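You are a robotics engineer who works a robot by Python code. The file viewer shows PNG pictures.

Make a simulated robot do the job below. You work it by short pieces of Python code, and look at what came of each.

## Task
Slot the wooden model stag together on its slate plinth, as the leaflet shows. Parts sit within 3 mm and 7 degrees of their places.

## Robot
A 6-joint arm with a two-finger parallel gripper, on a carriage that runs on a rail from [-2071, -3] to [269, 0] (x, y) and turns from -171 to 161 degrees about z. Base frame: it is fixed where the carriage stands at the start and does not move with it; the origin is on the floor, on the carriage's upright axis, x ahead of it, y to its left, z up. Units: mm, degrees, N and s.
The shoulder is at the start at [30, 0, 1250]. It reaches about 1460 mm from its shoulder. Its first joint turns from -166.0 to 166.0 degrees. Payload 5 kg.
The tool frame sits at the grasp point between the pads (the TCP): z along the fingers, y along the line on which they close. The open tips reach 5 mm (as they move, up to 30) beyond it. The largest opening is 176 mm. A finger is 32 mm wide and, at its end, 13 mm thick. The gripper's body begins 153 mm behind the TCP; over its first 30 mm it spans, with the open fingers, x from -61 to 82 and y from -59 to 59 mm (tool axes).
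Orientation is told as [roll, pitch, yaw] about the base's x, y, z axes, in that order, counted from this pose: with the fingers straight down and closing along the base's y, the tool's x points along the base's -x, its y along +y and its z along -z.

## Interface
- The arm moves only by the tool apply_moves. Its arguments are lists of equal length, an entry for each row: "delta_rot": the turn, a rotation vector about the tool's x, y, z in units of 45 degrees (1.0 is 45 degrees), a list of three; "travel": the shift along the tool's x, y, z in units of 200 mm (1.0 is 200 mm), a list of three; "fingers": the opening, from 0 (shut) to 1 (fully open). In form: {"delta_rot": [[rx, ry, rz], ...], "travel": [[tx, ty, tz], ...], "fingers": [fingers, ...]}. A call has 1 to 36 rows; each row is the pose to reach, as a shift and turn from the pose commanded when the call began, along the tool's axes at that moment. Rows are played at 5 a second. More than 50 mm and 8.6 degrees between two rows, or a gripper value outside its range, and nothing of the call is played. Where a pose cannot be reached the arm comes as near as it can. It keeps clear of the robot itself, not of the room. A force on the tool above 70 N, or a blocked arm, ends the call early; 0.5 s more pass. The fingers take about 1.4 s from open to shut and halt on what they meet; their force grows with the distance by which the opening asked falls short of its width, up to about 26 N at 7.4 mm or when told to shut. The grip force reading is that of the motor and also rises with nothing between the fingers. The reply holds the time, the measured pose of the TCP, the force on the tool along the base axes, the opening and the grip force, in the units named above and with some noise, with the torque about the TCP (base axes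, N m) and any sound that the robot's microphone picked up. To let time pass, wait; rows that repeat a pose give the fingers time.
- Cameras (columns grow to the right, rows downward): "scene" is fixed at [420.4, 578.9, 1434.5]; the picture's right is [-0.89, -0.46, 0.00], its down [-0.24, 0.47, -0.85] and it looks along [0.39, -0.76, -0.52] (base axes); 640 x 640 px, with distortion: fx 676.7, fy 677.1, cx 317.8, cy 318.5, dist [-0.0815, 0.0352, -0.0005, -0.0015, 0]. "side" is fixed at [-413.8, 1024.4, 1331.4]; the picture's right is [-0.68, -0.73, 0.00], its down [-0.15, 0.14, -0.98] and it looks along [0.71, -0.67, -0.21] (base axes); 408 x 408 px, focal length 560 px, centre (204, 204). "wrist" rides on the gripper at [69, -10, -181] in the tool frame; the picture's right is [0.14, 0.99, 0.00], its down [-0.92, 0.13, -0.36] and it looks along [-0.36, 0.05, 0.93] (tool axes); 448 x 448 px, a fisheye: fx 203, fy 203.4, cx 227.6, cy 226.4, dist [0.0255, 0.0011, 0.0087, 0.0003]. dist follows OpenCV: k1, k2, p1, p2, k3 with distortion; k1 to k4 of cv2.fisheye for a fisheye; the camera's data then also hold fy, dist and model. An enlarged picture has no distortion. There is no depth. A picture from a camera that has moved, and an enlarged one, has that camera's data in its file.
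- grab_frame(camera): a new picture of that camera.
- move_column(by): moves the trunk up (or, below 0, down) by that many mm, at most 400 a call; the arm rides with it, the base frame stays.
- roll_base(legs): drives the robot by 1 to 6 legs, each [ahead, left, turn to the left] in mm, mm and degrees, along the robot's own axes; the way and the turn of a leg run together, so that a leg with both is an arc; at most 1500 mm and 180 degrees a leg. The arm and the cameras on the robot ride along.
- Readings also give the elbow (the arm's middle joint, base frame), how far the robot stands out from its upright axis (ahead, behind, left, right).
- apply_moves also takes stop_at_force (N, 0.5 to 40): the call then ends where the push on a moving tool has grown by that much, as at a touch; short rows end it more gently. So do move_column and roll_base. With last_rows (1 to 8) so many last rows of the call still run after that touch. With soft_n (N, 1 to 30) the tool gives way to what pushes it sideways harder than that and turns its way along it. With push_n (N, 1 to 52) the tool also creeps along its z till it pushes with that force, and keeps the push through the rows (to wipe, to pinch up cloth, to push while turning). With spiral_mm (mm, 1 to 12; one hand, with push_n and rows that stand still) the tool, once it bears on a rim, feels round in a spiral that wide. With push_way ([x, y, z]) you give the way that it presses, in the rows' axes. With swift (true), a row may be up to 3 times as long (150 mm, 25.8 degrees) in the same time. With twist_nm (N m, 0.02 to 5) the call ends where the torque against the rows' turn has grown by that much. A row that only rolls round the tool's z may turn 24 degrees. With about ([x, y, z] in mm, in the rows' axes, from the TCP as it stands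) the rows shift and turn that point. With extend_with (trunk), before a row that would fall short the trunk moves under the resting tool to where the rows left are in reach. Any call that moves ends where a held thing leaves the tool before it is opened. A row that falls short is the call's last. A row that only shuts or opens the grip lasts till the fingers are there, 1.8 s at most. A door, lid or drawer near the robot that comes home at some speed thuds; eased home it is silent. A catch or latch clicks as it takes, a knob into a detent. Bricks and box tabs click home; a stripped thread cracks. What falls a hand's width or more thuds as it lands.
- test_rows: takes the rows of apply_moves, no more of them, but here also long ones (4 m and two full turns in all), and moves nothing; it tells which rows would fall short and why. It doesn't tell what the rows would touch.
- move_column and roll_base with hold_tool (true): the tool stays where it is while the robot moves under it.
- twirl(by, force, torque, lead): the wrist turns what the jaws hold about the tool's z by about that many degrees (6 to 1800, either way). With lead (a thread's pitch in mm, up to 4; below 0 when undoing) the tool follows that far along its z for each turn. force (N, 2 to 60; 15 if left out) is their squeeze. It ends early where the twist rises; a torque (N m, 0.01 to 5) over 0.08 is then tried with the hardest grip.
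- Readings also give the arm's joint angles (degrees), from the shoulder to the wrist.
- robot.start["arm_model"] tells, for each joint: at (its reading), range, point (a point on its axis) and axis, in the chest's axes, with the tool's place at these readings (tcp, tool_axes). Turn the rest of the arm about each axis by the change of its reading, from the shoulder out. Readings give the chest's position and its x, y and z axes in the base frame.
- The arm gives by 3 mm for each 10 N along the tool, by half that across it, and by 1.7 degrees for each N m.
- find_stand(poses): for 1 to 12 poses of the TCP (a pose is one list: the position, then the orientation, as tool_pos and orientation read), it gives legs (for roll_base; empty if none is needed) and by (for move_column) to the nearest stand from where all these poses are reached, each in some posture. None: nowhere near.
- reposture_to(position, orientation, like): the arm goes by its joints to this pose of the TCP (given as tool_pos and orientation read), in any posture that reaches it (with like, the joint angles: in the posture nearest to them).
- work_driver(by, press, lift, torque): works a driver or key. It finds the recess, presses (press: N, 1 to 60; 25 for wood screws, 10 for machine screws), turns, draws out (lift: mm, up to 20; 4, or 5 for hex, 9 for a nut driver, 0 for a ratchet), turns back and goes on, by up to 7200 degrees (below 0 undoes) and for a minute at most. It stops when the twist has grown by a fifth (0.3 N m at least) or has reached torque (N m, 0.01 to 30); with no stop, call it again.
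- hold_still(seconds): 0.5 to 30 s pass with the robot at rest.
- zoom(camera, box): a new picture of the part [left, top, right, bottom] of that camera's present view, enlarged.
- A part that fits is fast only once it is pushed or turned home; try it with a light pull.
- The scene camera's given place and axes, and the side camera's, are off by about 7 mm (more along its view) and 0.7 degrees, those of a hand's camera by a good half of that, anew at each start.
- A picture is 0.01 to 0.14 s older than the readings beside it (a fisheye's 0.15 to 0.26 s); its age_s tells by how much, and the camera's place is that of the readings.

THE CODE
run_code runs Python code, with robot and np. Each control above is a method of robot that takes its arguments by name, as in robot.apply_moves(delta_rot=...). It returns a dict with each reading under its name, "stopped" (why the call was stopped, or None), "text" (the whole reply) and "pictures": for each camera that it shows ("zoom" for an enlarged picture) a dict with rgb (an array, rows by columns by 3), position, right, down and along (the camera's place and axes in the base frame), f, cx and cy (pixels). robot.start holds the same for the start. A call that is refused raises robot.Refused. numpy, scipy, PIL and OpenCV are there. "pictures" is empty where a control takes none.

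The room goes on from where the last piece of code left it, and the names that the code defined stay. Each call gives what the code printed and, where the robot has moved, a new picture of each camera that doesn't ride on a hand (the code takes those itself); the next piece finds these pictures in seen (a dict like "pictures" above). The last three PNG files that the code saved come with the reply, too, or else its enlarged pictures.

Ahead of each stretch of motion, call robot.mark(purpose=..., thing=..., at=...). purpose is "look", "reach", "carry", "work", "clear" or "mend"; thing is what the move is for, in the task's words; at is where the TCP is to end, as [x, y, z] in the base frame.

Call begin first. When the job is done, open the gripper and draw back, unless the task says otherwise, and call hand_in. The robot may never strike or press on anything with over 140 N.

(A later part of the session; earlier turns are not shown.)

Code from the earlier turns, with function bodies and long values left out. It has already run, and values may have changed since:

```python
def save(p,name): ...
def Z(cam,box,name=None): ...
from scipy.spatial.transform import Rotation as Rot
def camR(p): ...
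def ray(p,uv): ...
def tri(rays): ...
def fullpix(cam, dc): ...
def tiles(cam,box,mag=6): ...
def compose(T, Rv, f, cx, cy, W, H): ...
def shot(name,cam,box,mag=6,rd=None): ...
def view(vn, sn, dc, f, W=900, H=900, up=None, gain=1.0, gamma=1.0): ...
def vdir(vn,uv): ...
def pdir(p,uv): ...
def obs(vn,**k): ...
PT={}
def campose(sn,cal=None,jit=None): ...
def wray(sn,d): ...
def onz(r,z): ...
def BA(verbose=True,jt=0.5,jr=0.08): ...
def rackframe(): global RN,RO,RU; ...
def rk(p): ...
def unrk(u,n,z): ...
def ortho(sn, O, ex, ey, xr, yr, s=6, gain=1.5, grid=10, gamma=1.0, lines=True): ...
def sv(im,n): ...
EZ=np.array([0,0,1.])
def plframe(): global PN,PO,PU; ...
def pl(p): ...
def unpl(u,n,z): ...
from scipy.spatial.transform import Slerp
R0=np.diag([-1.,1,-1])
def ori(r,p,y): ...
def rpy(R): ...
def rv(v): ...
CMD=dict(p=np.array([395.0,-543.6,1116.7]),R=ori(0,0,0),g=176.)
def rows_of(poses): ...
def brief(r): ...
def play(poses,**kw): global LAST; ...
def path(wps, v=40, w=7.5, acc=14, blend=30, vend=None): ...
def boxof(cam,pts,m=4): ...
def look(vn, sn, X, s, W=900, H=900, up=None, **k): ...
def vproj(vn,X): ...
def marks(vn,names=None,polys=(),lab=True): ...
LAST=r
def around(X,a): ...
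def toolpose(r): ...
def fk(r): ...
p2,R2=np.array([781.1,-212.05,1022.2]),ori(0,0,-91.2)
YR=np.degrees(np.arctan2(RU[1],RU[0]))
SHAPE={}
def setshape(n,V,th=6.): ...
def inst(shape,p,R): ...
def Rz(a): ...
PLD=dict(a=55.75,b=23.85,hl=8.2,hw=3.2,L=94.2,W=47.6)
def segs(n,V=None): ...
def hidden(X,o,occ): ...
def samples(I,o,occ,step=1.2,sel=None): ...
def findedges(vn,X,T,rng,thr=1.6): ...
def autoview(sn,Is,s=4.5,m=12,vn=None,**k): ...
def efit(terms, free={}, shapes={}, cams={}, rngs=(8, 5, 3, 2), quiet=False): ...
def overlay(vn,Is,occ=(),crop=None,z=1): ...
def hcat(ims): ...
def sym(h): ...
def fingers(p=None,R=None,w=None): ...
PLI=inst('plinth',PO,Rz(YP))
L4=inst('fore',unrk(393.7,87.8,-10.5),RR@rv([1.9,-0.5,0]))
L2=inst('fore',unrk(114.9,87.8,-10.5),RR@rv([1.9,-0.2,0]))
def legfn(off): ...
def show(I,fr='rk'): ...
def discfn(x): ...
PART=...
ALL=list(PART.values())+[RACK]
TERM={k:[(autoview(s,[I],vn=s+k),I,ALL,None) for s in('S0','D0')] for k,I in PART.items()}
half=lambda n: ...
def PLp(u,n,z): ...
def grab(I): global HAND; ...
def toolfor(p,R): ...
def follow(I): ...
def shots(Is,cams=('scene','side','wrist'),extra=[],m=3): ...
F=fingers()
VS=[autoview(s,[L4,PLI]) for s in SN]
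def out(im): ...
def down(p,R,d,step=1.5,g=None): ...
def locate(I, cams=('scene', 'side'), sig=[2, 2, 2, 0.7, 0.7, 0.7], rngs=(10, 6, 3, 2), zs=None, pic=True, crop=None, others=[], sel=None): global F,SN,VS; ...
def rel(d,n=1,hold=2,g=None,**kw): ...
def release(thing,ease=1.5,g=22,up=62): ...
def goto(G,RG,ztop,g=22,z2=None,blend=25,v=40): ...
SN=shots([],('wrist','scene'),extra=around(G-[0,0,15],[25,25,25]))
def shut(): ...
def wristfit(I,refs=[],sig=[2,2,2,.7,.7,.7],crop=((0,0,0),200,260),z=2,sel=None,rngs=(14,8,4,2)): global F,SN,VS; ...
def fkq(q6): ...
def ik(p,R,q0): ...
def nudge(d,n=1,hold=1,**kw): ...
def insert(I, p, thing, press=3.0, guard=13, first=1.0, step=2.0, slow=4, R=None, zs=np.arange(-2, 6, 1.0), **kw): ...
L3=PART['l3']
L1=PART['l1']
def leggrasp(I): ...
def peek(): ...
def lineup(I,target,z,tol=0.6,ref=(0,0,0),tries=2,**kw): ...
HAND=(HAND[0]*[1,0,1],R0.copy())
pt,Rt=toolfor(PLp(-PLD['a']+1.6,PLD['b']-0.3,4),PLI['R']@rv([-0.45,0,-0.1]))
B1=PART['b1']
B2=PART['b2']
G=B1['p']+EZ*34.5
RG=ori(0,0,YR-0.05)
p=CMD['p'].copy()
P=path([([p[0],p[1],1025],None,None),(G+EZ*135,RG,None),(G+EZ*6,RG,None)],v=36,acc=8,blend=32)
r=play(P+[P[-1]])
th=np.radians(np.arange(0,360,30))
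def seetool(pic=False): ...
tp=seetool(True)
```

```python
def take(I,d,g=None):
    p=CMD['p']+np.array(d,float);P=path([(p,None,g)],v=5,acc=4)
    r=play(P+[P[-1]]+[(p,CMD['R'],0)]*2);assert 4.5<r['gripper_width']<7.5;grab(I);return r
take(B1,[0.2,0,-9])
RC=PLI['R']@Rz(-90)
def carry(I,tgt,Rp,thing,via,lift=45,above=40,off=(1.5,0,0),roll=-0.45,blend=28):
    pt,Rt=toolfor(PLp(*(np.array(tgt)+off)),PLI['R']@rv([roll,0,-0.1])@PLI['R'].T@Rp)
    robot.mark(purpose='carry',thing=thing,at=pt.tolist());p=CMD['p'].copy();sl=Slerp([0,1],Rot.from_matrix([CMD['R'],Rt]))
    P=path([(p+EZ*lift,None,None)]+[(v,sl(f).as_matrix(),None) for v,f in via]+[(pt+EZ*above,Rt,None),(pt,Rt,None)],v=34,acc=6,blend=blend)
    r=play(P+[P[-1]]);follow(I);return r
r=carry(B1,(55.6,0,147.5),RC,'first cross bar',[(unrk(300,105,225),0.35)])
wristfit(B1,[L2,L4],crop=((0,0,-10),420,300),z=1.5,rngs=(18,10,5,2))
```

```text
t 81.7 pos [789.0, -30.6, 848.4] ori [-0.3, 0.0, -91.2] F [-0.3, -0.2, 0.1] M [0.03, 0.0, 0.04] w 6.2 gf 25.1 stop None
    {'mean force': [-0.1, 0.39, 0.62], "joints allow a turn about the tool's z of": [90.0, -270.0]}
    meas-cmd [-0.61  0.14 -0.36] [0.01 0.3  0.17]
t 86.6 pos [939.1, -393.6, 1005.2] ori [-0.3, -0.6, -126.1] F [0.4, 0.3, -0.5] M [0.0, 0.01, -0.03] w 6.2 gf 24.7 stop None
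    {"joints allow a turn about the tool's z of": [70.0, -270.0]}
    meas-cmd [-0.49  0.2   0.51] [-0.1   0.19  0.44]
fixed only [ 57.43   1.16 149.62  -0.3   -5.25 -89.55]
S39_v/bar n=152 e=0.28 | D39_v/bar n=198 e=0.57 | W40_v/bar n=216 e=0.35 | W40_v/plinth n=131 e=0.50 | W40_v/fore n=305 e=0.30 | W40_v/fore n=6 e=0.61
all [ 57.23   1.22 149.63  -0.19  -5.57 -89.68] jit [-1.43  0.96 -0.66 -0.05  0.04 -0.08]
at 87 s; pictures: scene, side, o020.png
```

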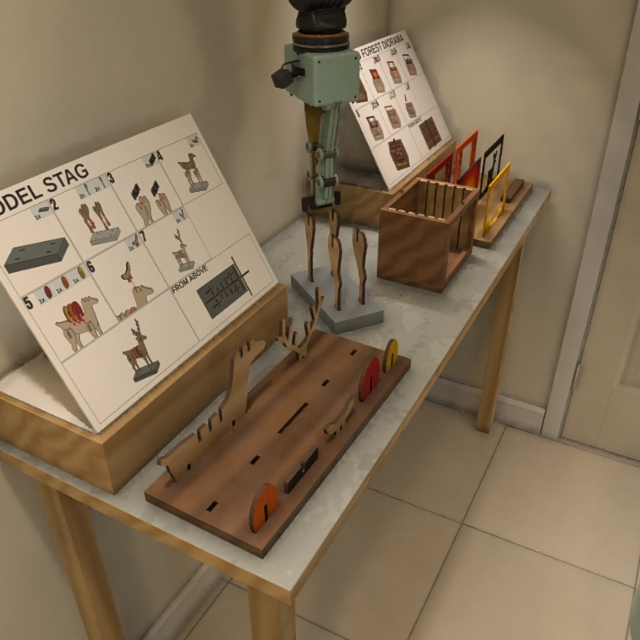

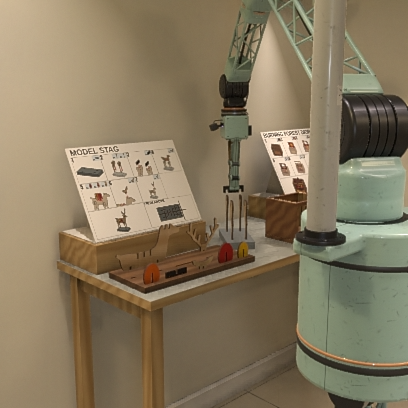

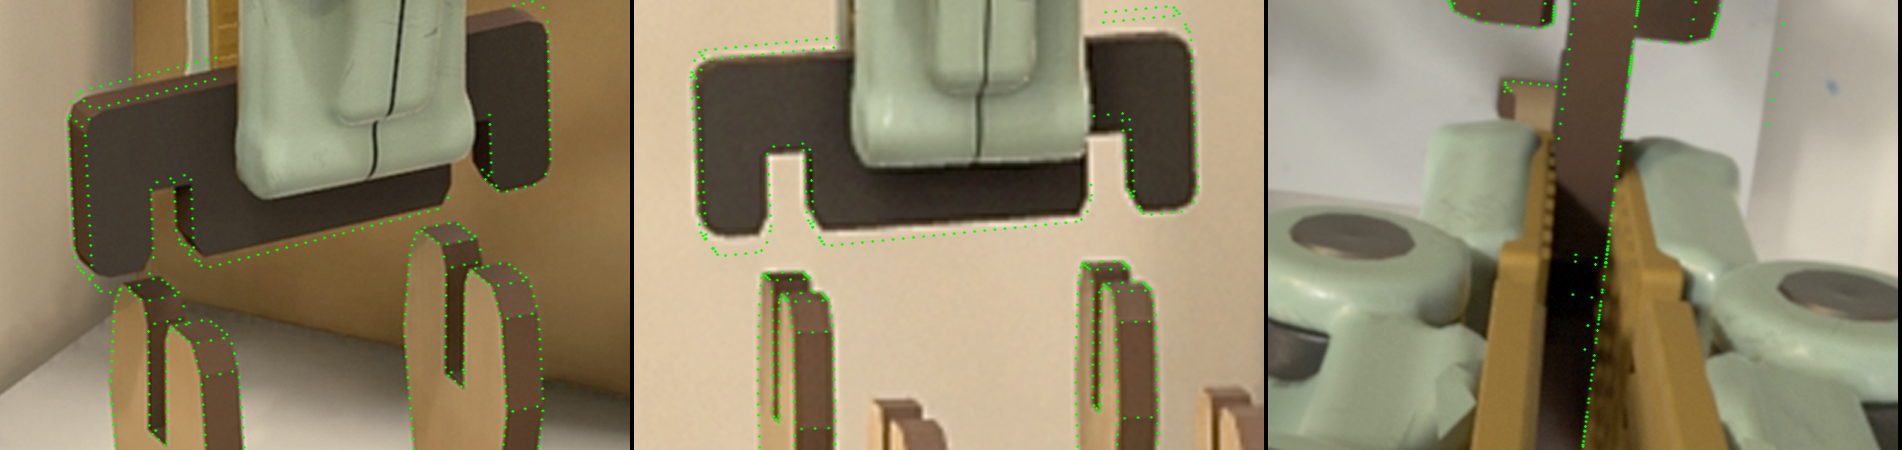

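```python
def show(I,fr='rk'):
    Rb=Rz(YR) if fr=='rk' else PLI['R'];p=rk(I['p']) if fr=='rk' else (I['p']-PLI['p'])@Rb;M=Rb.T@I['R']
    if fr=='pl' and I['shape'] not in('fore','hind','body'): M=M@Rz(90)
    return np.r_[p,np.degrees(Rot.from_matrix(M).as_rotvec())]
def at(I,x): return (I['p']+I['R']@np.array(x,float)-PLI['p'])@PLI['R']
h=SHAPE['bar'][:13].copy();h[h[:,1]<-5,1]+=2.5;setshape('bar',sym(h));follow(B1);B1['p']+=PLI['R']@[0,0.5,1.5]
T=[(v,B1,ALL+F,None) for v in VS]
efit(T[:2],[(B1,[2,2,2,.3,.3,.3])],rngs=(8,5,3));efit(T[:2]+TERM['b2'],[(B1,[2,2,2,.3,.3,.3]),(B2,[.5]*6)],shapes={'bar':(half('bar'),sym,0.7)},rngs=(4,3,2));print(show(B1,'pl'),show(B2))
efit([(v,I,ALL+F,None) for v in VS[:2] for I in(L2,L4)],[(I,[.3,.3,.3,.5,.5,.5]) for I in(L2,L4)],rngs=(5,3,2))
print(SHAPE['bar'][:13].T,[at(I,(0,0,145)) for I in(L2,L4)])
efit(T+[(v,I,ALL+F,None) for v in VS for I in(L2,L4)]+[(VS[2],PLI,ALL+F,None)],[(B1,[2,2,2,.3,.3,.3])]+[(I,[.3,.3,.3,.5,.5,.5]) for I in(L2,L4)],cams={SN[2]:[.8,.8,.8,.15,.15,.15]},rngs=(4,3,2))
print(show(B1,'pl'),[at(I,(0,0,145)) for I in(L2,L4)],[at(B1,(s*23.9,0,-8)) for s in(-1,1)])
out(hcat([overlay(v,[B1,L2,L4],ALL+F,crop=(B1['p']-EZ*10,420,400),z=1.3) for v in VS]))
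```

```text
S39_v/bar n=173 e=0.15 | D39_v/bar n=243 e=0.66
S39_v/bar n=162 e=0.22 | D39_v/bar n=234 e=0.42 | S0b2/bar n=217 e=0.30 | D0b2/bar n=229 e=0.29
[ 56.89   1.35 148.33  -1.71   0.15   0.09] [122.62  21.95  -0.13  -0.02  -0.1   -0.12]
S39_v/fore n=421 e=0.16 | S39_v/fore n=214 e=0.16 | D39_v/fore n=412 e=0.38 | D39_v/fore n=411 e=0.37
[[ 3.28  3.29  4.84 35.51 36.68 36.8  35.14 28.82 27.25 27.02 20.64 20.65 18.99]
 [ 6.11 16.07 19.08 18.99 15.99 -5.41 -7.67 -7.87 -5.17  5.13  5.15 -4.92 -7.78]] [array([ 55.88,  23.94, 129.47]), array([ 55.49, -23.95, 129.49])]
S39_v/bar n=165 e=0.25 | D39_v/bar n=241 e=0.43 | W40_v/bar n=80 e=0.45 | S39_v/fore n=421 e=0.15 | S39_v/fore n=214 e=0.15 | D39_v/fore n=412 e=0.39 | D39_v/fore n=412 e=0.38 | W40_v/fore n=304 e=0.25 | W40_v/fore n=7 e=0.79 | W40_v/plinth n=158 e=0.44
[ 57.16   1.24 148.24  -1.73   0.39   0.02] [array([ 55.69,  24.01, 129.53]), array([ 55.51, -23.95, 129.48])] [array([ 57.1 ,  24.89, 139.52]), array([ 57.12, -22.89, 140.96])]
at 87 s; pictures: o021.png
```

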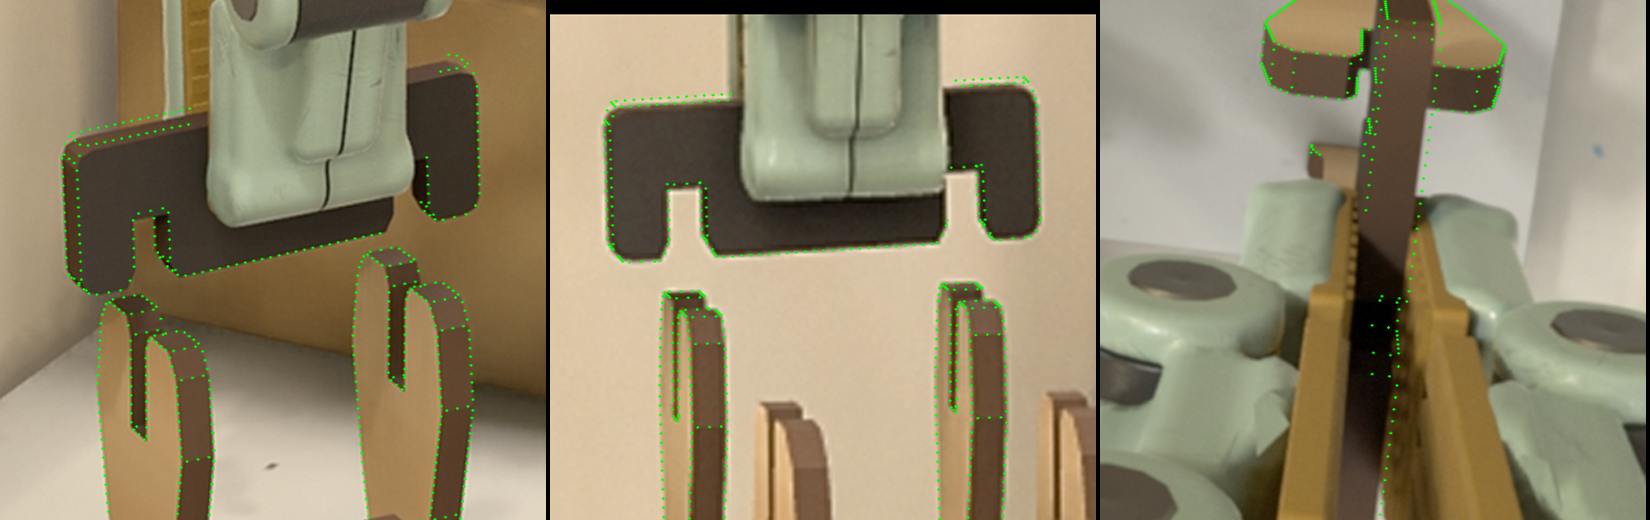

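```python
h=SHAPE['bar'][:13].copy();h[h[:,1]<-3,1]+=1.1;setshape('bar',sym(h));B1['p']-=EZ*1.1
efit(T[:2],[(B1,[2,2,2,1,1,1])],rngs=(6,4,3));efit(T[:2]+TERM['b2'],[(B1,[2,2,2,1,1,1]),(B2,[.5]*6)],shapes={'bar':(half('bar'),sym,0.7)},rngs=(4,3,2));print(show(B1,'pl'),show(B2))
print(SHAPE['bar'][:13].T)
efit(T+[(v,I,ALL+F,None) for v in VS for I in(L2,L4)]+[(VS[2],PLI,ALL+F,None)],[(B1,[2,2,2,1,1,1])]+[(I,[.3,.3,.3,.5,.5,.5]) for I in(L2,L4)],cams={SN[2]:[.8,.8,.8,.15,.15,.15]},rngs=(8,5,3,2))
print(show(B1,'pl'),[at(I,(0,0,145)) for I in(L2,L4)],[at(B1,(s*23.9,0,-7)) for s in(-1,1)])
out(hcat([overlay(v,[B1,L2,L4],ALL+F,crop=(B1['p']-EZ*10+(PLI['R'][:,1]*20 if v[0]=='W' else 0),420,400),z=1.3) for v in VS]))
```

```text
S39_v/bar n=200 e=0.19 | D39_v/bar n=228 e=0.43
S39_v/bar n=201 e=0.18 | D39_v/bar n=223 e=0.38 | S0b2/bar n=218 e=0.30 | D0b2/bar n=226 e=0.27
[ 56.87   1.31 147.29  -1.75   0.68   0.05] [122.6   21.94  -0.15  -0.06  -0.1   -0.11]
[[ 3.29  3.32  4.85 35.56 36.7  36.8  35.2  28.78 27.29 27.07 20.53 20.72 19.02]
 [ 6.13 16.08 19.1  19.   16.09 -4.33 -6.56 -6.85 -4.27  5.17  5.17 -3.75 -6.72]]
S39_v/bar n=199 e=0.20 | D39_v/bar n=218 e=0.38 | W40_v/bar n=147 e=0.30 | S39_v/fore n=421 e=0.15 | S39_v/fore n=214 e=0.15 | D39_v/fore n=413 e=0.37 | D39_v/fore n=412 e=0.38 | W40_v/fore n=303 e=0.26 | W40_v/fore n=7 e=0.70 | W40_v/plinth n=162 e=0.50
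[ 56.79   1.33 147.32  -1.71   0.62   0.16] [array([ 55.92,  23.93, 129.44]), array([ 55.52, -23.96, 129.48])] [array([ 56.64,  25.01, 139.61]), array([ 56.78, -22.76, 141.04])]
at 87 s; pictures: o022.png
```

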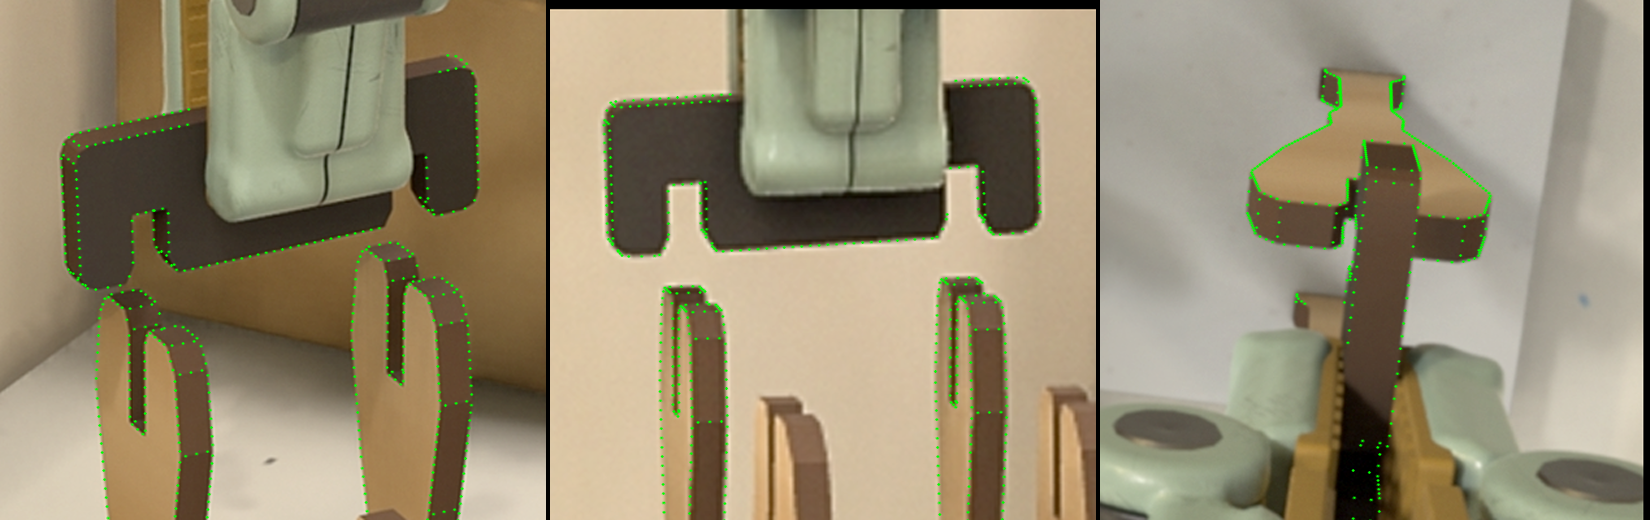

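```python
def settle(I,tgt,R,**kw):
    grab(I);pt,Rt=toolfor(PLp(*tgt),R);P=path([(pt,Rt,None)],v=2.5,w=0.8,acc=2.5);play(P+[P[-1]]);follow(I);locate(I,pic=False,**kw)
settle(B1,(55.65,0,141),PLI['R']@rv([0,0.5,0.1])@Rz(-90))
c=at(B1,(0,0,-7));print(c)
if abs(c[0]-55.65)<1.0 and abs(c[1])<1.2: r=insert(B1,PLp(55.7,0,106.7),'first cross bar',first=1,slow=5,others=[L2,L4],crop=((0,0,0),450,350))
```

```text
t 87.7 pos [939.0, -395.8, 999.1] ori [0.1, 1.0, -126.6] F [0.3, 0.5, -0.7] M [-0.06, 0.0, 0.02] w 6.2 gf 24.9 stop None
    {"joints allow a turn about the tool's z of": [70.0, -270.0]}
    meas-cmd [ 1.73 -0.87  0.78] [-0.36  0.03 -0.  ]
S41_v/bar n=194 e=0.16 | D41_v/bar n=224 e=0.38
bar on plinth [ 56.42   0.06 141.76  -0.02   0.47  -0.22]
[ 56.37   0.06 134.76]
t 93.1 pos [936.6, -393.1, 964.3] ori [0.1, 1.0, -126.6] F [-0.5, 0.2, 7.8] M [0.01, 0.01, 0.03] w 6.2 gf 25.0 stop None
    {'mean force': [-0.23, -0.2, 7.88], "joints allow a turn about the tool's z of": [70.0, -270.0]}
    meas-cmd [-0.08  1.45  4.04] [-0.36  0.03 -0.  ]
S42_v/bar n=133 e=0.16 | D42_v/bar n=127 e=0.46
bar on plinth [ 55.33   0.28 106.42   0.03   0.2   -0.25]
at 93 s; pictures: scene, side, o023.png
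```

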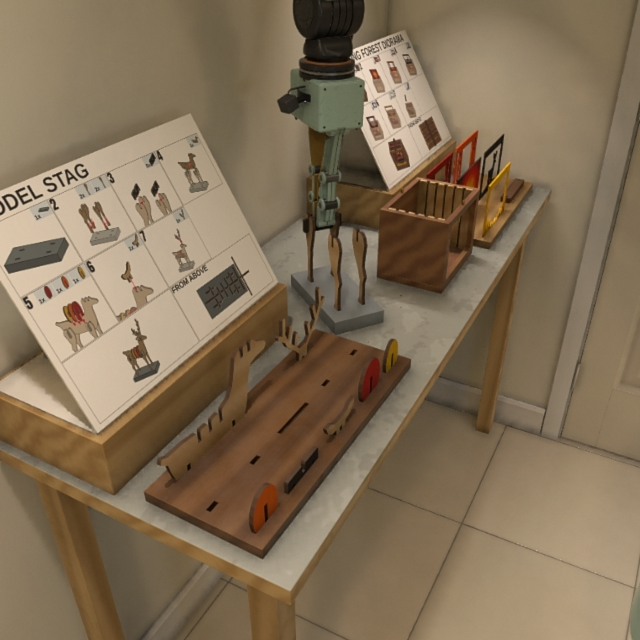

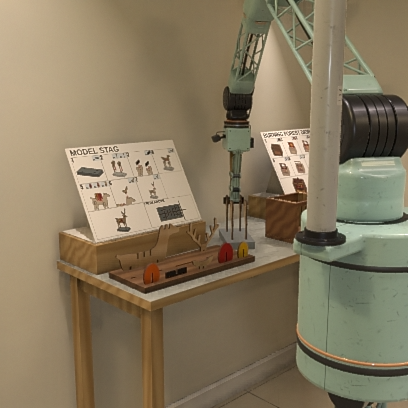

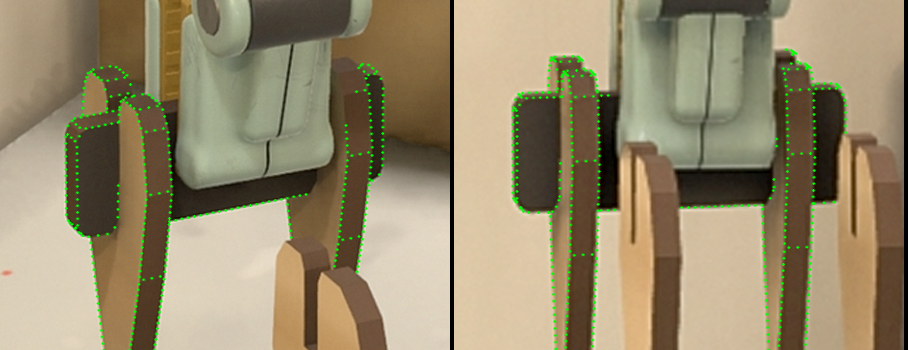

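```python
CMD['p']=CMD['p']+[0.2,0.3,0.8]
release('first cross bar')
def reach(I,G,thing,ztop,via=[],g=22,short=7,above=135):
    RG=ori(0,0,YR-0.1);robot.mark(purpose='reach',thing=thing,at=G.tolist());p=CMD['p'].copy();sl=Slerp([0,1],Rot.from_matrix([CMD['R'],RG]))
    P=path([([p[0],p[1],ztop],None,None)]+[(v,sl(f).as_matrix(),g) for v,f in via]+[(G+EZ*above,RG,g),(G+EZ*short,RG,g)],v=36,acc=8,blend=30);r=play(P+[P[-1]])
    tp=seetool();print('tool-goal in rack axes',rk(tp)-rk(G));return G-tp
G=B2['p']+EZ*33.5
dG=reach(B2,G,'second cross bar',1030,via=[(unrk(370,110,205),0.6)],above=95)
for I in (B1,L3,L1): locate(I,sig=[1,1,1,1.5,1.5,1.5],rngs=(14,8,4,2),pic=False)
print([at(I,(13.9,0,145)) for I in(L1,L3)]);peek()
```

```text
t 94.0 pos [936.2, -394.8, 962.9] ori [-0.2, 1.3, -126.6] F [0.2, 0.0, 0.1] M [-0.02, 0.03, 0.0] w 21.8 gf 0.1 stop None
    {'mean force': [-0.51, -0.05, -0.06], "joints allow a turn about the tool's z of": [70.0, -270.0]}
    meas-cmd [-0.68 -0.55  0.34] [0.06 0.09 0.  ]
t 99.0 pos [725.3, 58.3, 855.9] ori [-0.1, 0.0, -91.5] F [-0.6, 0.2, -0.2] M [0.04, -0.04, 0.01] w 21.8 gf 0.1 stop None
    {"joints allow a turn about the tool's z of": [90.0, -290.0]}
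    meas-cmd [-0.46 -0.65 -1.78] [ 0.    0.1  -0.08]
seen-reading [ 0.94 -2.08  1.61] seen-cmd [ 0.48 -2.73 -0.18] span 35.85183366157227
tool-goal in rack axes [2.72 0.54 6.82]
S44_v/bar n=127 e=0.38 | D44_v/bar n=217 e=0.32
bar on plinth [ 56.58  -0.11 106.39  -0.3   -0.3   -1.54]
S45_v/hind n=389 e=0.17 | D45_v/hind n=427 e=0.38
hind on plinth [-56.21 -23.85 -15.77  -0.03   1.82   0.06]
S46_v/hind n=290 e=0.29 | D46_v/hind n=428 e=0.39
hind on plinth [-56.03  23.85 -15.84   0.04   0.93   0.08]
[array([-39.78,  23.77, 128.92]), array([-37.72, -23.77, 128.72])]
at 99 s; pictures: scene, side, o024.png
```

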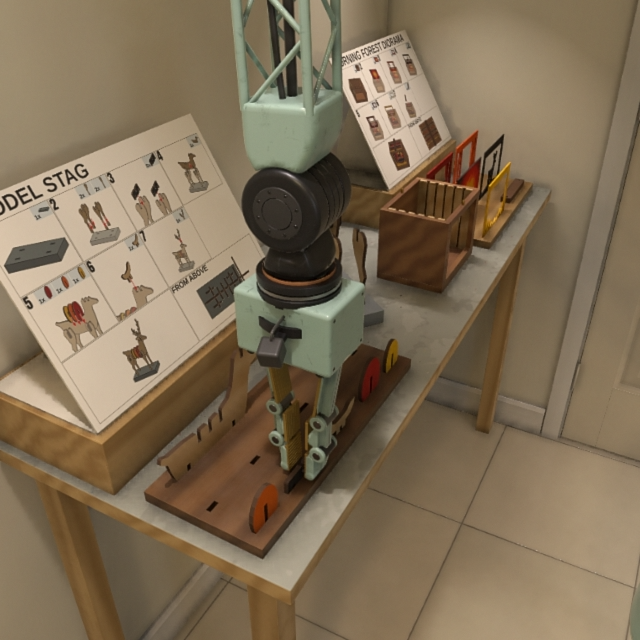

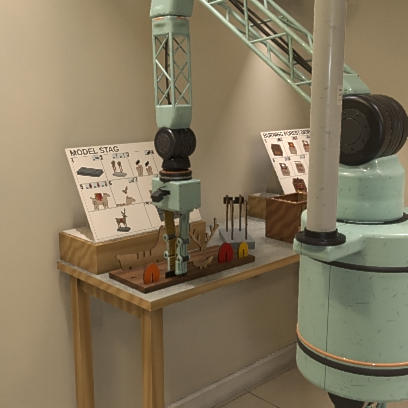

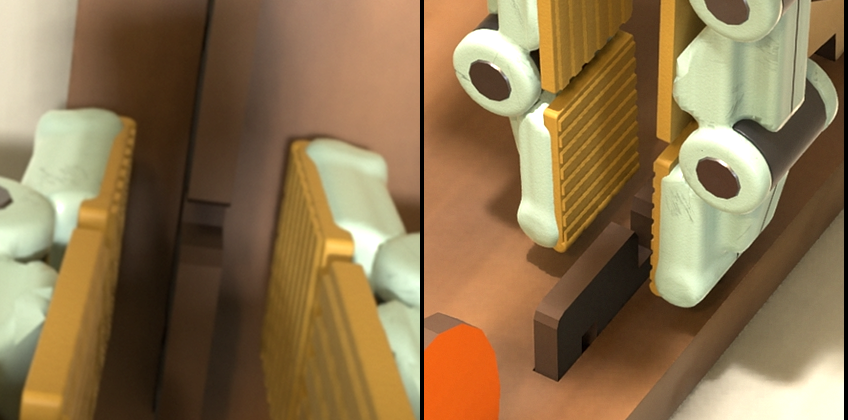

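```python
B1.update(p=PLp(55.6,0,106.45),R=RC.copy());L1['R']=PLI['R']@rv([0,1.5,0])
take(B2,dG)
r=carry(B2,(-38.3,0,143),RC,'second cross bar',[(unrk(290,65,212),0.4)],off=(0.5,-1.0,0),roll=-0.1,above=32)
def refit(Is,cams=('scene','side'),sig=[1,1,1,1.5,1.5,1.5],rngs=(14,8,4,2),pic=False,z=1):
    global SN,VS,F
    SN=shots(Is,cams);F=fingers();VS=[autoview(s,Is) for s in SN]
    for I in Is:
        efit([(v,I,ALL+F,None) for v in VS],[(I,sig)],rngs=rngs);print('  ',I['shape'],show(I,'pl'))
    if pic: out(hcat([overlay(v,Is,ALL+F,z=z) for v in VS]))
refit([L1,L3,B1])
wristfit(B2,[L1,L3],crop=((0,0,-10),420,400),z=1.2,rngs=(14,8,4,2))
print([at(I,(13.9,0,145)) for I in(L1,L3)],[at(B2,(s*23.9,0,-7)) for s in(-1,1)])
```

```text
t 100.6 pos [725.7, 59.9, 852.6] ori [-0.1, -0.1, -91.4] F [1.1, 0.0, 0.7] M [-0.02, -0.02, 0.04] w 6.2 gf 24.6 stop None
    {'mean force': [0.5, 0.14, 0.23], "joints allow a turn about the tool's z of": [80.0, -280.0]}
    meas-cmd [ 0.41 -1.77  1.74] [-0.1   0.1   0.02]
t 105.5 pos [863.7, -335.9, 1002.4] ori [-0.1, 0.0, -126.3] F [0.6, -0.3, 0.4] M [-0.03, -0.01, 0.01] w 6.2 gf 24.7 stop None
    {"joints allow a turn about the tool's z of": [70.0, -270.0]}
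    meas-cmd [ 0.34 -0.16  0.11] [0.11 0.17 0.2 ]
S48_v/hind n=426 e=0.13 | D48_v/hind n=426 e=0.37
   hind [-56.05  23.83 -15.86   0.03   0.95   0.07]
S48_v/hind n=419 e=0.15 | D48_v/hind n=428 e=0.38
   hind [-56.22 -23.84 -15.74  -0.03   1.78   0.08]
S48_v/bar n=180 e=0.20 | D48_v/bar n=147 e=0.33
   bar [ 55.47   0.17 106.58  -0.02   0.07   0.14]
fixed only [-37.89   0.91 142.81   0.05   0.44  -0.01]
S49_v/bar n=202 e=0.25 | D49_v/bar n=222 e=0.37 | W50_v/bar n=128 e=0.28 | W50_v/plinth n=142 e=0.33 | W50_v/hind n=313 e=0.26 | W50_v/hind n=6 e=0.32
all [-37.99   0.95 142.86   0.05   0.22   0.04] jit [ 0.51 -1.53  0.7   0.01  0.03  0.05]
[array([-39.75,  23.78, 128.89]), array([-37.82, -23.73, 128.76])] [array([-38.03,  24.86, 135.89]), array([-38.  , -22.94, 135.84])]
at 106 s; pictures: scene, side, o025.png
```

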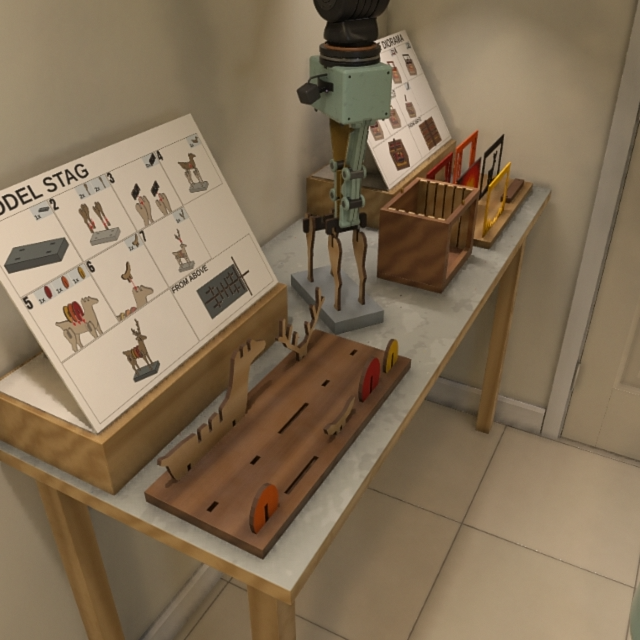

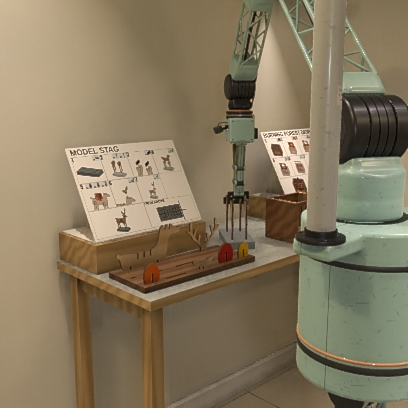

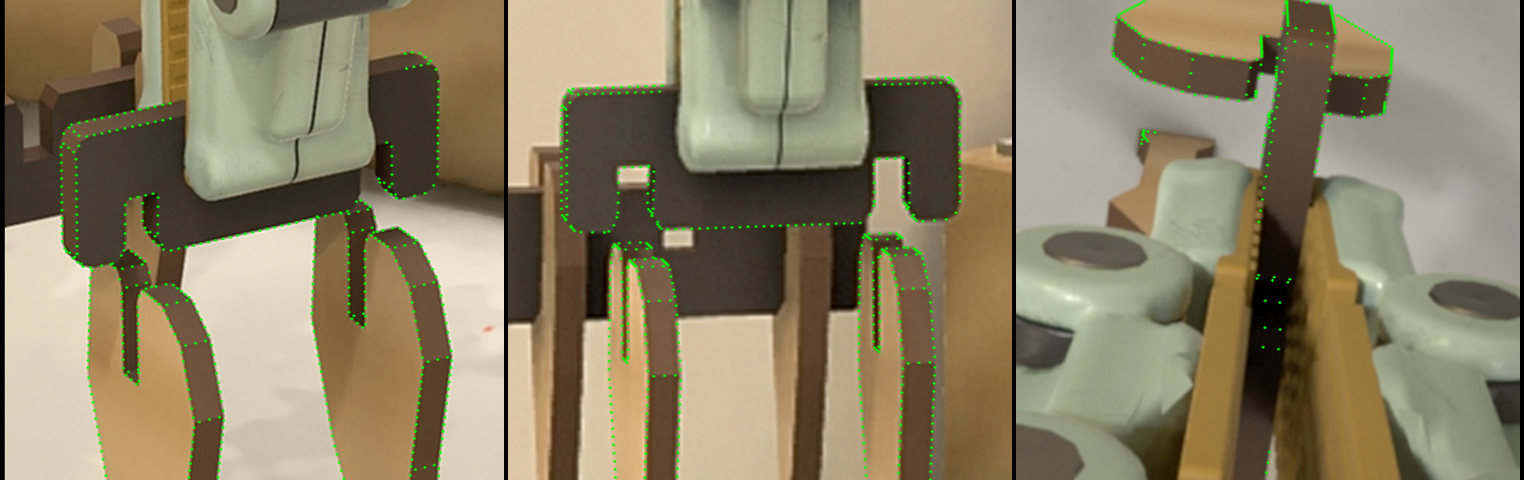

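```python
def guided(I,keys,thing,guard=13,zs=np.arange(-2,6,1.),**kw):
    # keys: (plinth position, rotation or None, mm per row)
    grab(I);P=[];p0,Ra=CMD['p'],CMD['R']
    for tgt,R,st in keys:
        pt,Rt=toolfor(PLp(*tgt),I['R'] if R is None else R);n=max(1,int(np.ceil(np.linalg.norm(pt-p0)/st)));sl=Slerp([0,1],Rot.from_matrix([Ra,Rt]))
        P+=[(p0+(pt-p0)*(i+1)/n,sl((i+1)/n).as_matrix(),CMD['g']) for i in range(n)];p0,Ra=pt,Rt
    robot.mark(purpose='work',thing=thing,at=p0.tolist())
    r=play(P+[P[-1]]*2,stop_at_force=guard)
    if r['stopped']: CMD['p']=np.array(r['tool_pos']);CMD['R']=ori(*r['orientation']);zs=np.arange(-4,8,1.)
    follow(I);locate(I,zs=zs,**kw);return r
Ry=PLI['R']@rv([0,0.3,1.6])@Rz(-90)
r=guided(B2,[((-39.0,0,140),Ry,1.2),((-39.0,0,127),Ry,2.2),((-39.1,0,121),Ry,1.5),((-41.6,0,110),None,2),((-41.9,0,106.5),None,1.8),((-41.9,0,104),None,1.3)],'second cross bar',others=[L1,L3],crop=((0,0,0),450,350))
```

```text
t 110.9 pos [860.9, -334.3, 965.3] ori [-0.1, -0.1, -126.6] F [0.4, -0.3, 5.2] M [-0.02, 0.0, -0.02] w 6.2 gf 24.3 stop None
    {'mean force': [0.56, -0.31, 4.97], "joints allow a turn about the tool's z of": [70.0, -270.0]}
    meas-cmd [ 1.22 -0.1   1.87] [ 0.03  0.23 -0.1 ]
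S51_v/bar n=122 e=0.14 | D51_v/bar n=154 e=0.26
bar on plinth [-41.56   0.8  106.41  -0.04   0.32  -0.28]
at 111 s; pictures: scene, side, o026.png
```

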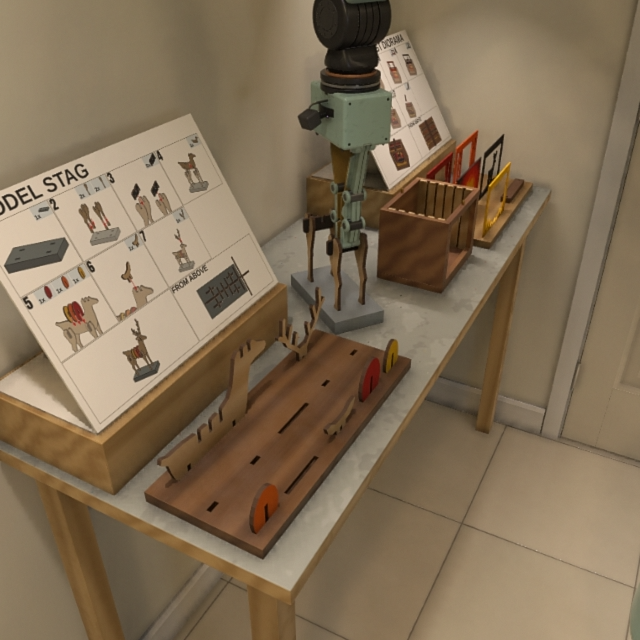

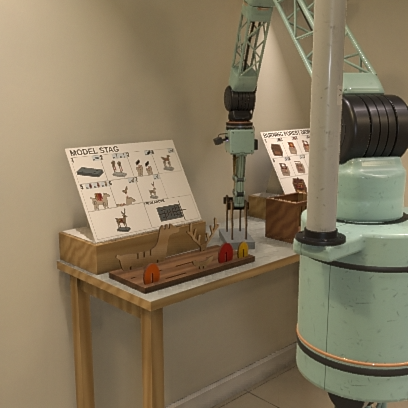

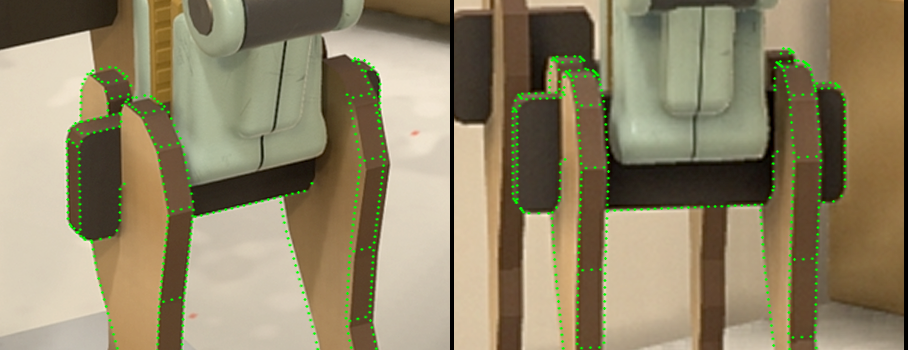

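```python
release('second cross bar',ease=1.2)
BD=PART['body'];G=BD['p']+RU*10+EZ*41
dG=reach(BD,G,'body',1035,above=175)
peek()
```

```text
t 112.0 pos [860.1, -334.6, 964.4] ori [-0.1, -0.1, -126.6] F [0.5, 0.1, 0.3] M [-0.03, 0.01, -0.01] w 21.8 gf 0.2 stop None
    {'mean force': [-0.41, -0.17, 0.06], "joints allow a turn about the tool's z of": [70.0, -270.0]}
    meas-cmd [ 0.42 -0.4  -0.23] [ 0.03  0.23 -0.1 ]
t 116.9 pos [856.4, 60.5, 864.0] ori [0.0, -0.3, -91.3] F [-0.5, 0.0, 0.5] M [-0.02, -0.01, 0.01] w 21.8 gf 0.2 stop None
    {"joints allow a turn about the tool's z of": [70.0, -270.0]}
    meas-cmd [-0.86 -1.19 -1.26] [-0.3   0.01  0.12]
seen-reading [0.26 0.13 2.35] seen-cmd [-0.6  -1.07  1.08] span 35.80430347104273
tool-goal in rack axes [ 1.08 -0.58  8.08]
at 117 s; pictures: scene, side, o027.png
```

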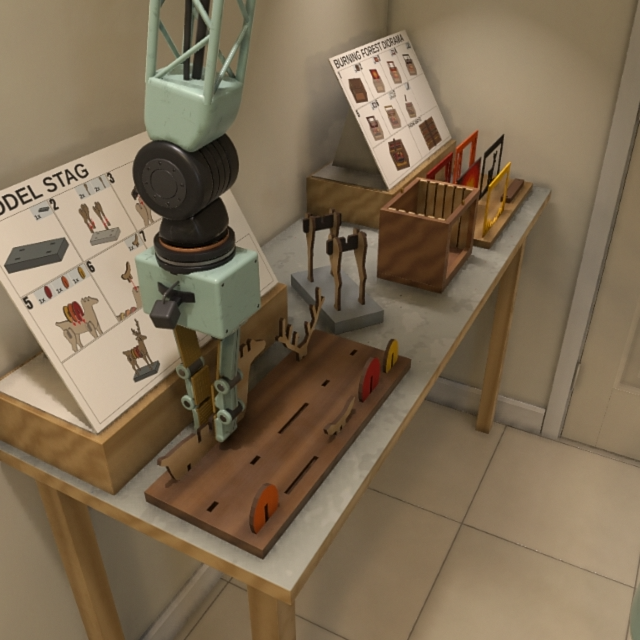

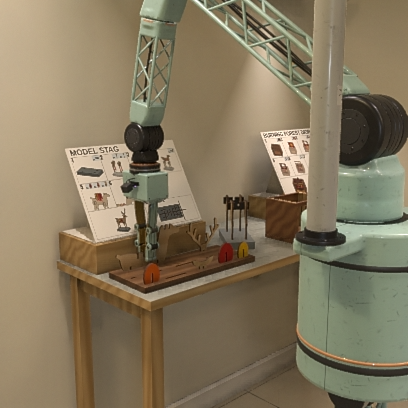

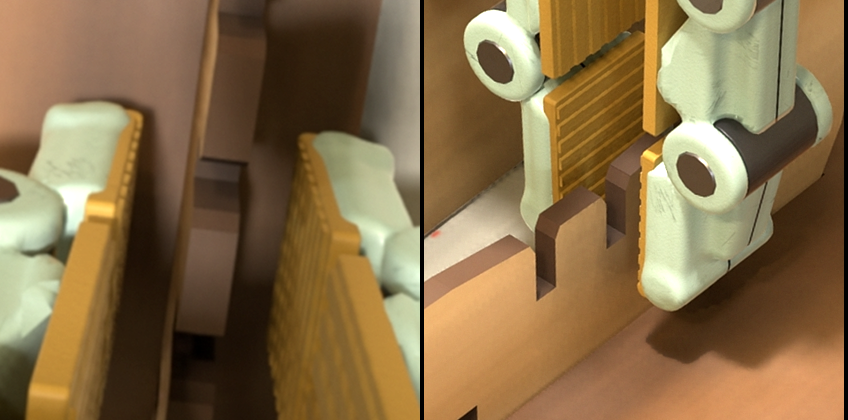

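```python
for I in(L1,L3): I['R']=PLI['R']@rv([0,0.9,0])
B2['p']=PLp(-40,0.3,106.4)
refit([L1,L3,B2,B1],sig=[2,1,1,1.5,1.5,1.5]);refit([L2,L4],rngs=(6,4,2))
take(BD,dG)
r=carry(BD,(7.5,0,146),PLI['R'],'body',[(unrk(290,155,232),0.3)],lift=150,off=(2,0,0),roll=-0.45,above=32,blend=35)
wristfit(BD,[B1,B2,L1,L3],crop=((20,0,30),560,800),z=0.9,sel=lambda x:x[:,2]>0)
print([at(I,(0,0,17)) for I in(B2,B1)])
```

```text
S54_v/hind n=381 e=0.14 | D54_v/hind n=380 e=0.37
   hind [-56.18  23.87 -15.8    0.17   1.29   0.13]
S54_v/hind n=385 e=0.16 | D54_v/hind n=380 e=0.38
   hind [-56.31 -23.81 -15.74   0.23   2.05   0.11]
S54_v/bar n=216 e=0.15 | D54_v/bar n=247 e=0.35
   bar [-38.82  -0.15 106.37   0.15   1.31   1.59]
S54_v/bar n=236 e=0.22 | D54_v/bar n=204 e=0.32
   bar [ 55.45   0.13 106.58  -0.08   0.1   -0.09]
S55_v/fore n=382 e=0.17 | D55_v/fore n=354 e=0.35
   fore [ 55.23  24.03 -15.47   0.03   0.05   0.24]
S55_v/fore n=180 e=0.17 | D55_v/fore n=316 e=0.36
   fore [ 55.27 -23.89 -15.4   -0.06  -0.01   0.28]
t 118.8 pos [858.4, 62.0, 856.8] ori [0.0, -0.3, -91.3] F [-0.8, 0.0, -0.3] M [0.01, -0.01, -0.03] w 6.0 gf 24.5 stop None
    {'mean force': [-0.18, 0.04, 0.14], "joints allow a turn about the tool's z of": [70.0, -270.0]}
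    meas-cmd [ 0.53 -0.76 -0.38] [-0.3   0.01  0.12]
t 124.0 pos [909.4, -370.2, 1011.0] ori [-0.3, 0.1, -36.8] F [-0.4, 0.3, -0.8] M [-0.01, 0.01, 0.03] w 6.0 gf 24.5 stop None
    {"joints allow a turn about the tool's z of": [160.0, -180.0]}
    meas-cmd [ 0.82 -0.09 -0.57] [ 0.2   0.01 -0.26]
fixed only [  7.09  -0.08 144.77   0.03   0.29  -0.16]
S56_v/body n=375 e=0.21 | D56_v/body n=288 e=0.44 | W57_v/body n=413 e=0.29 | W57_v/plinth n=127 e=0.47 | W57_v/bar n=181 e=0.32 | W57_v/hind n=239 e=0.33 | W57_v/hind n=216 e=0.33
all [  6.72   0.09 144.93   0.01   0.31  -0.18] jit [-0.83 -2.04 -2.84 -0.07  0.21  0.03]
[array([-38.43,  -0.19, 123.37]), array([ 55.48,   0.15, 123.58])]
at 124 s; pictures: scene, side, o028.png
```

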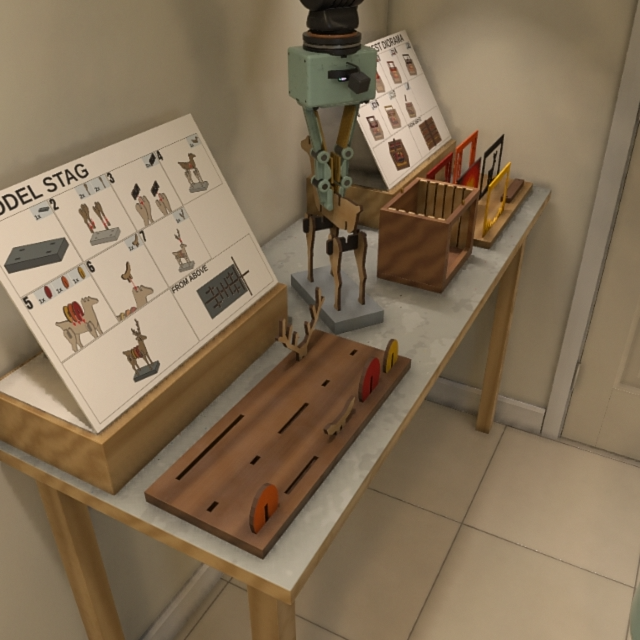

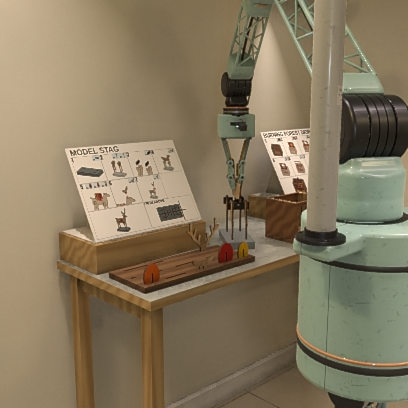

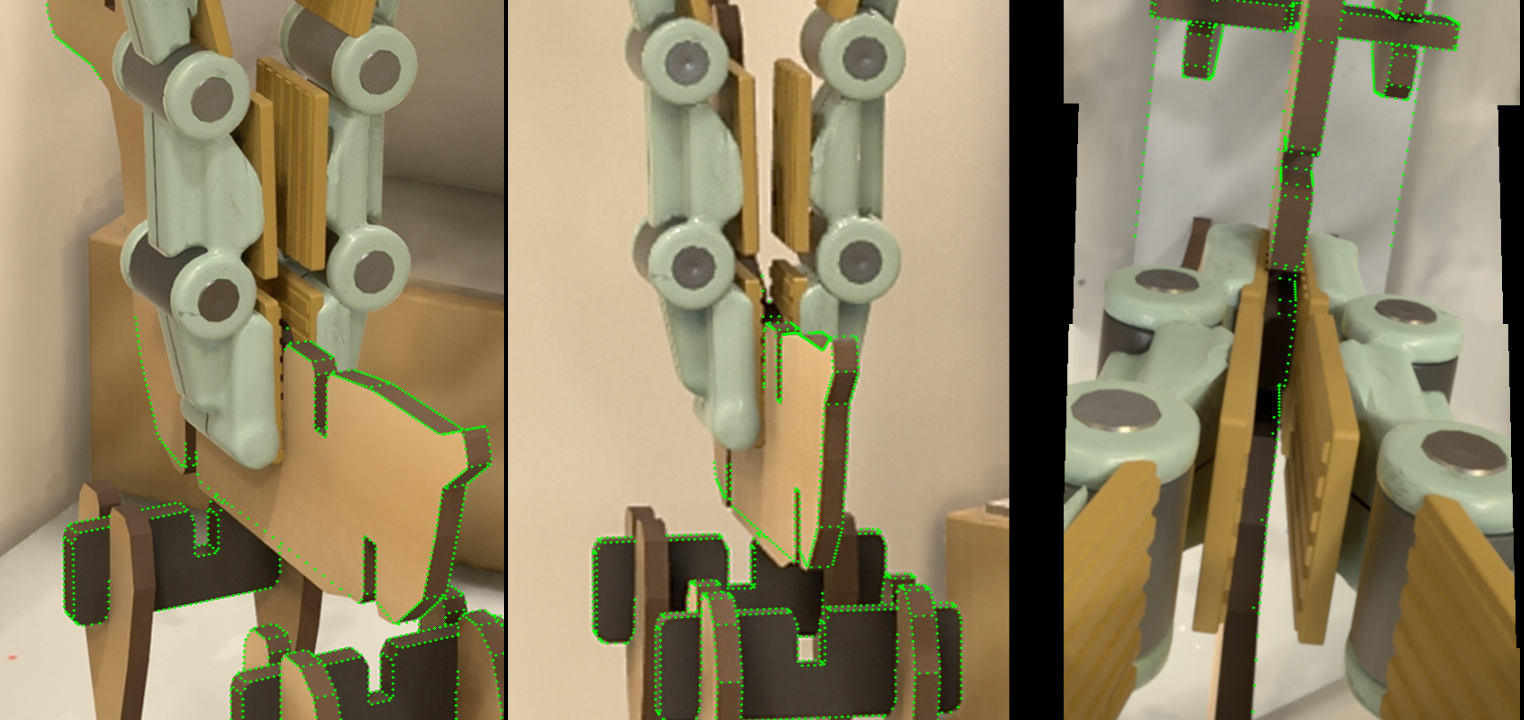

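```python
im=ortho(SN[0],BD['p']+BD['R'][:,1]*3,BD['R'][:,0],BD['R'][:,2],(-85,85),(-22,22),10,gain=1.7,gamma=0.8,grid=5)
out(im);print(SHAPE['body'][46:].T);print(SHAPE['body'][:46].T)
```

```text
[[ 85.5   78.63  68.31  53.81  51.98  52.06  45.96  45.7   44.28 -44.08 -45.55 -45.4  -51.7  -51.79 -61.74 -75.24 -83.93]
 [ 36.08  10.25  -7.72 -10.54  -7.53  10.19  10.05  -7.53 -10.54  -8.03  -5.02  10.14  10.13  -4.02  -6.13   6.02  36.71]]
[[-95.3  -92.57 -82.1  -46.97 -27.39 -25.81 -25.95 -19.8  -19.71 -18.1   -4.87  -3.21  -3.21   3.18   3.14   4.72  18.17  19.72  19.66  26.08  25.92  27.72  42.58  52.03  61.73  68.12  72.99  74.68
   74.67  80.84  80.92  82.55  89.99  91.48  91.49  97.79  97.85  99.47 103.57 112.9  131.48 134.33 129.65 106.7   95.65  89.58]
 [ 46.22  54.1   49.16  47.76  44.14  41.65  27.23  27.32  40.96  43.79  43.41  40.48  27.24  27.17  40.14  43.4   44.96  42.19  27.28  27.22  42.94  46.12  52.02  65.16 104.29 111.38 111.86 108.76
   97.82  97.97 108.78 111.82 111.7  108.73  97.93  97.91 108.8  111.83 111.4  102.79  93.91  86.97  80.94  79.88  75.92  61.79]]
at 124 s; pictures: o029.png
```

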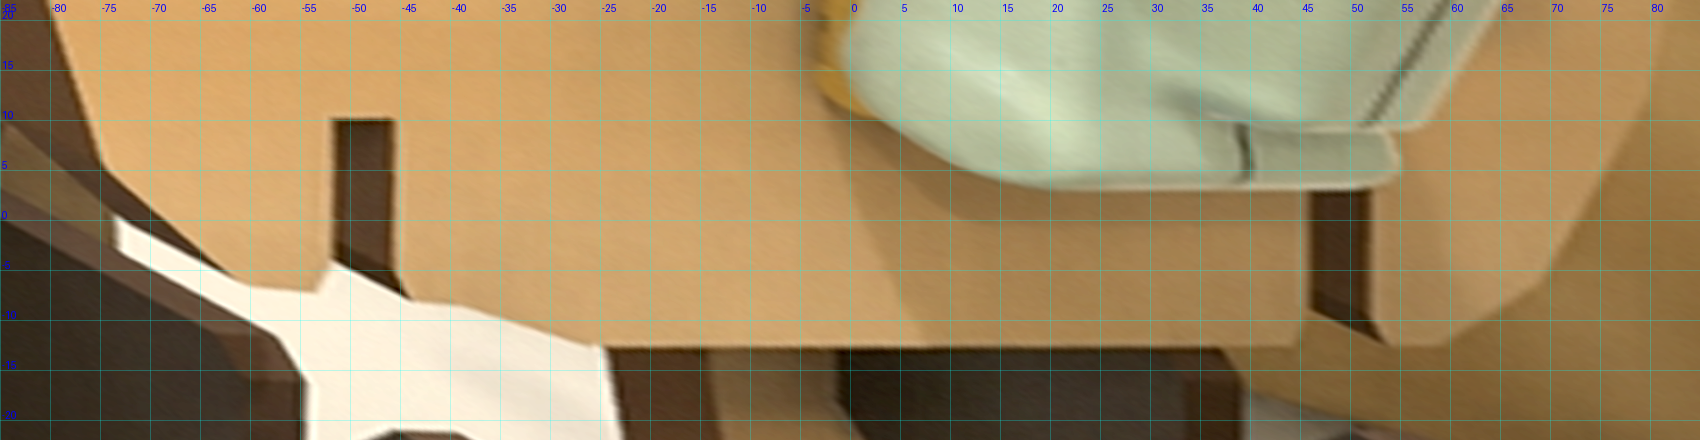

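```python
V=SHAPE['body'];V=np.vstack([V[:48],[(69,-6.3),(59,-12.4),(53.5,-12.4),(52,-9.4),(52,10.1),(45.8,10.1),(45.8,-9.5),(44.2,-12.5),(-26,-12.5),(-39.5,-8.4),(-44,-8),(-45.6,-5),(-45.6,10.15),(-51.8,10.15),(-51.8,-4.2),(-53.4,-7.2),(-60.5,-6.5),(-75,5.4),(-83.9,36.7)]]);setshape('body',V)
Rp=PLI['R']@rv([0,1.5,-0.1])
r=guided(BD,[((7.2,0,139),Rp,1.6),((7.2,0,128),Rp,2.2),((7.3,0,123),Rp,1.3)],'body',guard=8,zs=np.arange(-2,3,1.),others=[B1,B2],crop=((0,0,0),560,500))
refit([B1,B2],rngs=(8,4,2))
print('front',at(BD,(48.9,0,-10)),at(B1,(0,0,6.1)),'rear',at(BD,(-48.7,0,-8)),at(B2,(0,0,6.1)))
```

```text
t 127.4 pos [909.2, -372.8, 987.1] ori [-0.3, 1.3, -36.2] F [0.5, 0.5, -0.3] M [0.0, -0.02, 0.02] w 6.0 gf 24.2 stop None
    {'mean force': [0.29, 0.51, -0.89], "joints allow a turn about the tool's z of": [160.0, -180.0]}
    meas-cmd [-0.51 -1.78 -2.29] [0.21 0.02 0.25]
S58_v/body n=441 e=0.28 | D58_v/body n=347 e=0.42
body on plinth [  7.32  -1.11 123.41  -0.06   1.48   0.36]
S59_v/bar n=107 e=0.13 | D59_v/bar n=93 e=0.33
   bar [ 55.43  -0.59 106.67  -0.12   0.34  -0.07]
S59_v/bar n=144 e=0.19 | D59_v/bar n=202 e=0.27
   bar [-38.58  -1.18 106.3    0.12   1.59   1.14]
front [ 55.94  -0.82 112.15] [ 55.46  -0.58 112.77] rear [-41.57  -1.43 116.66] [-38.41  -1.19 112.39]
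at 127 s; pictures: scene, side, o030.png
```

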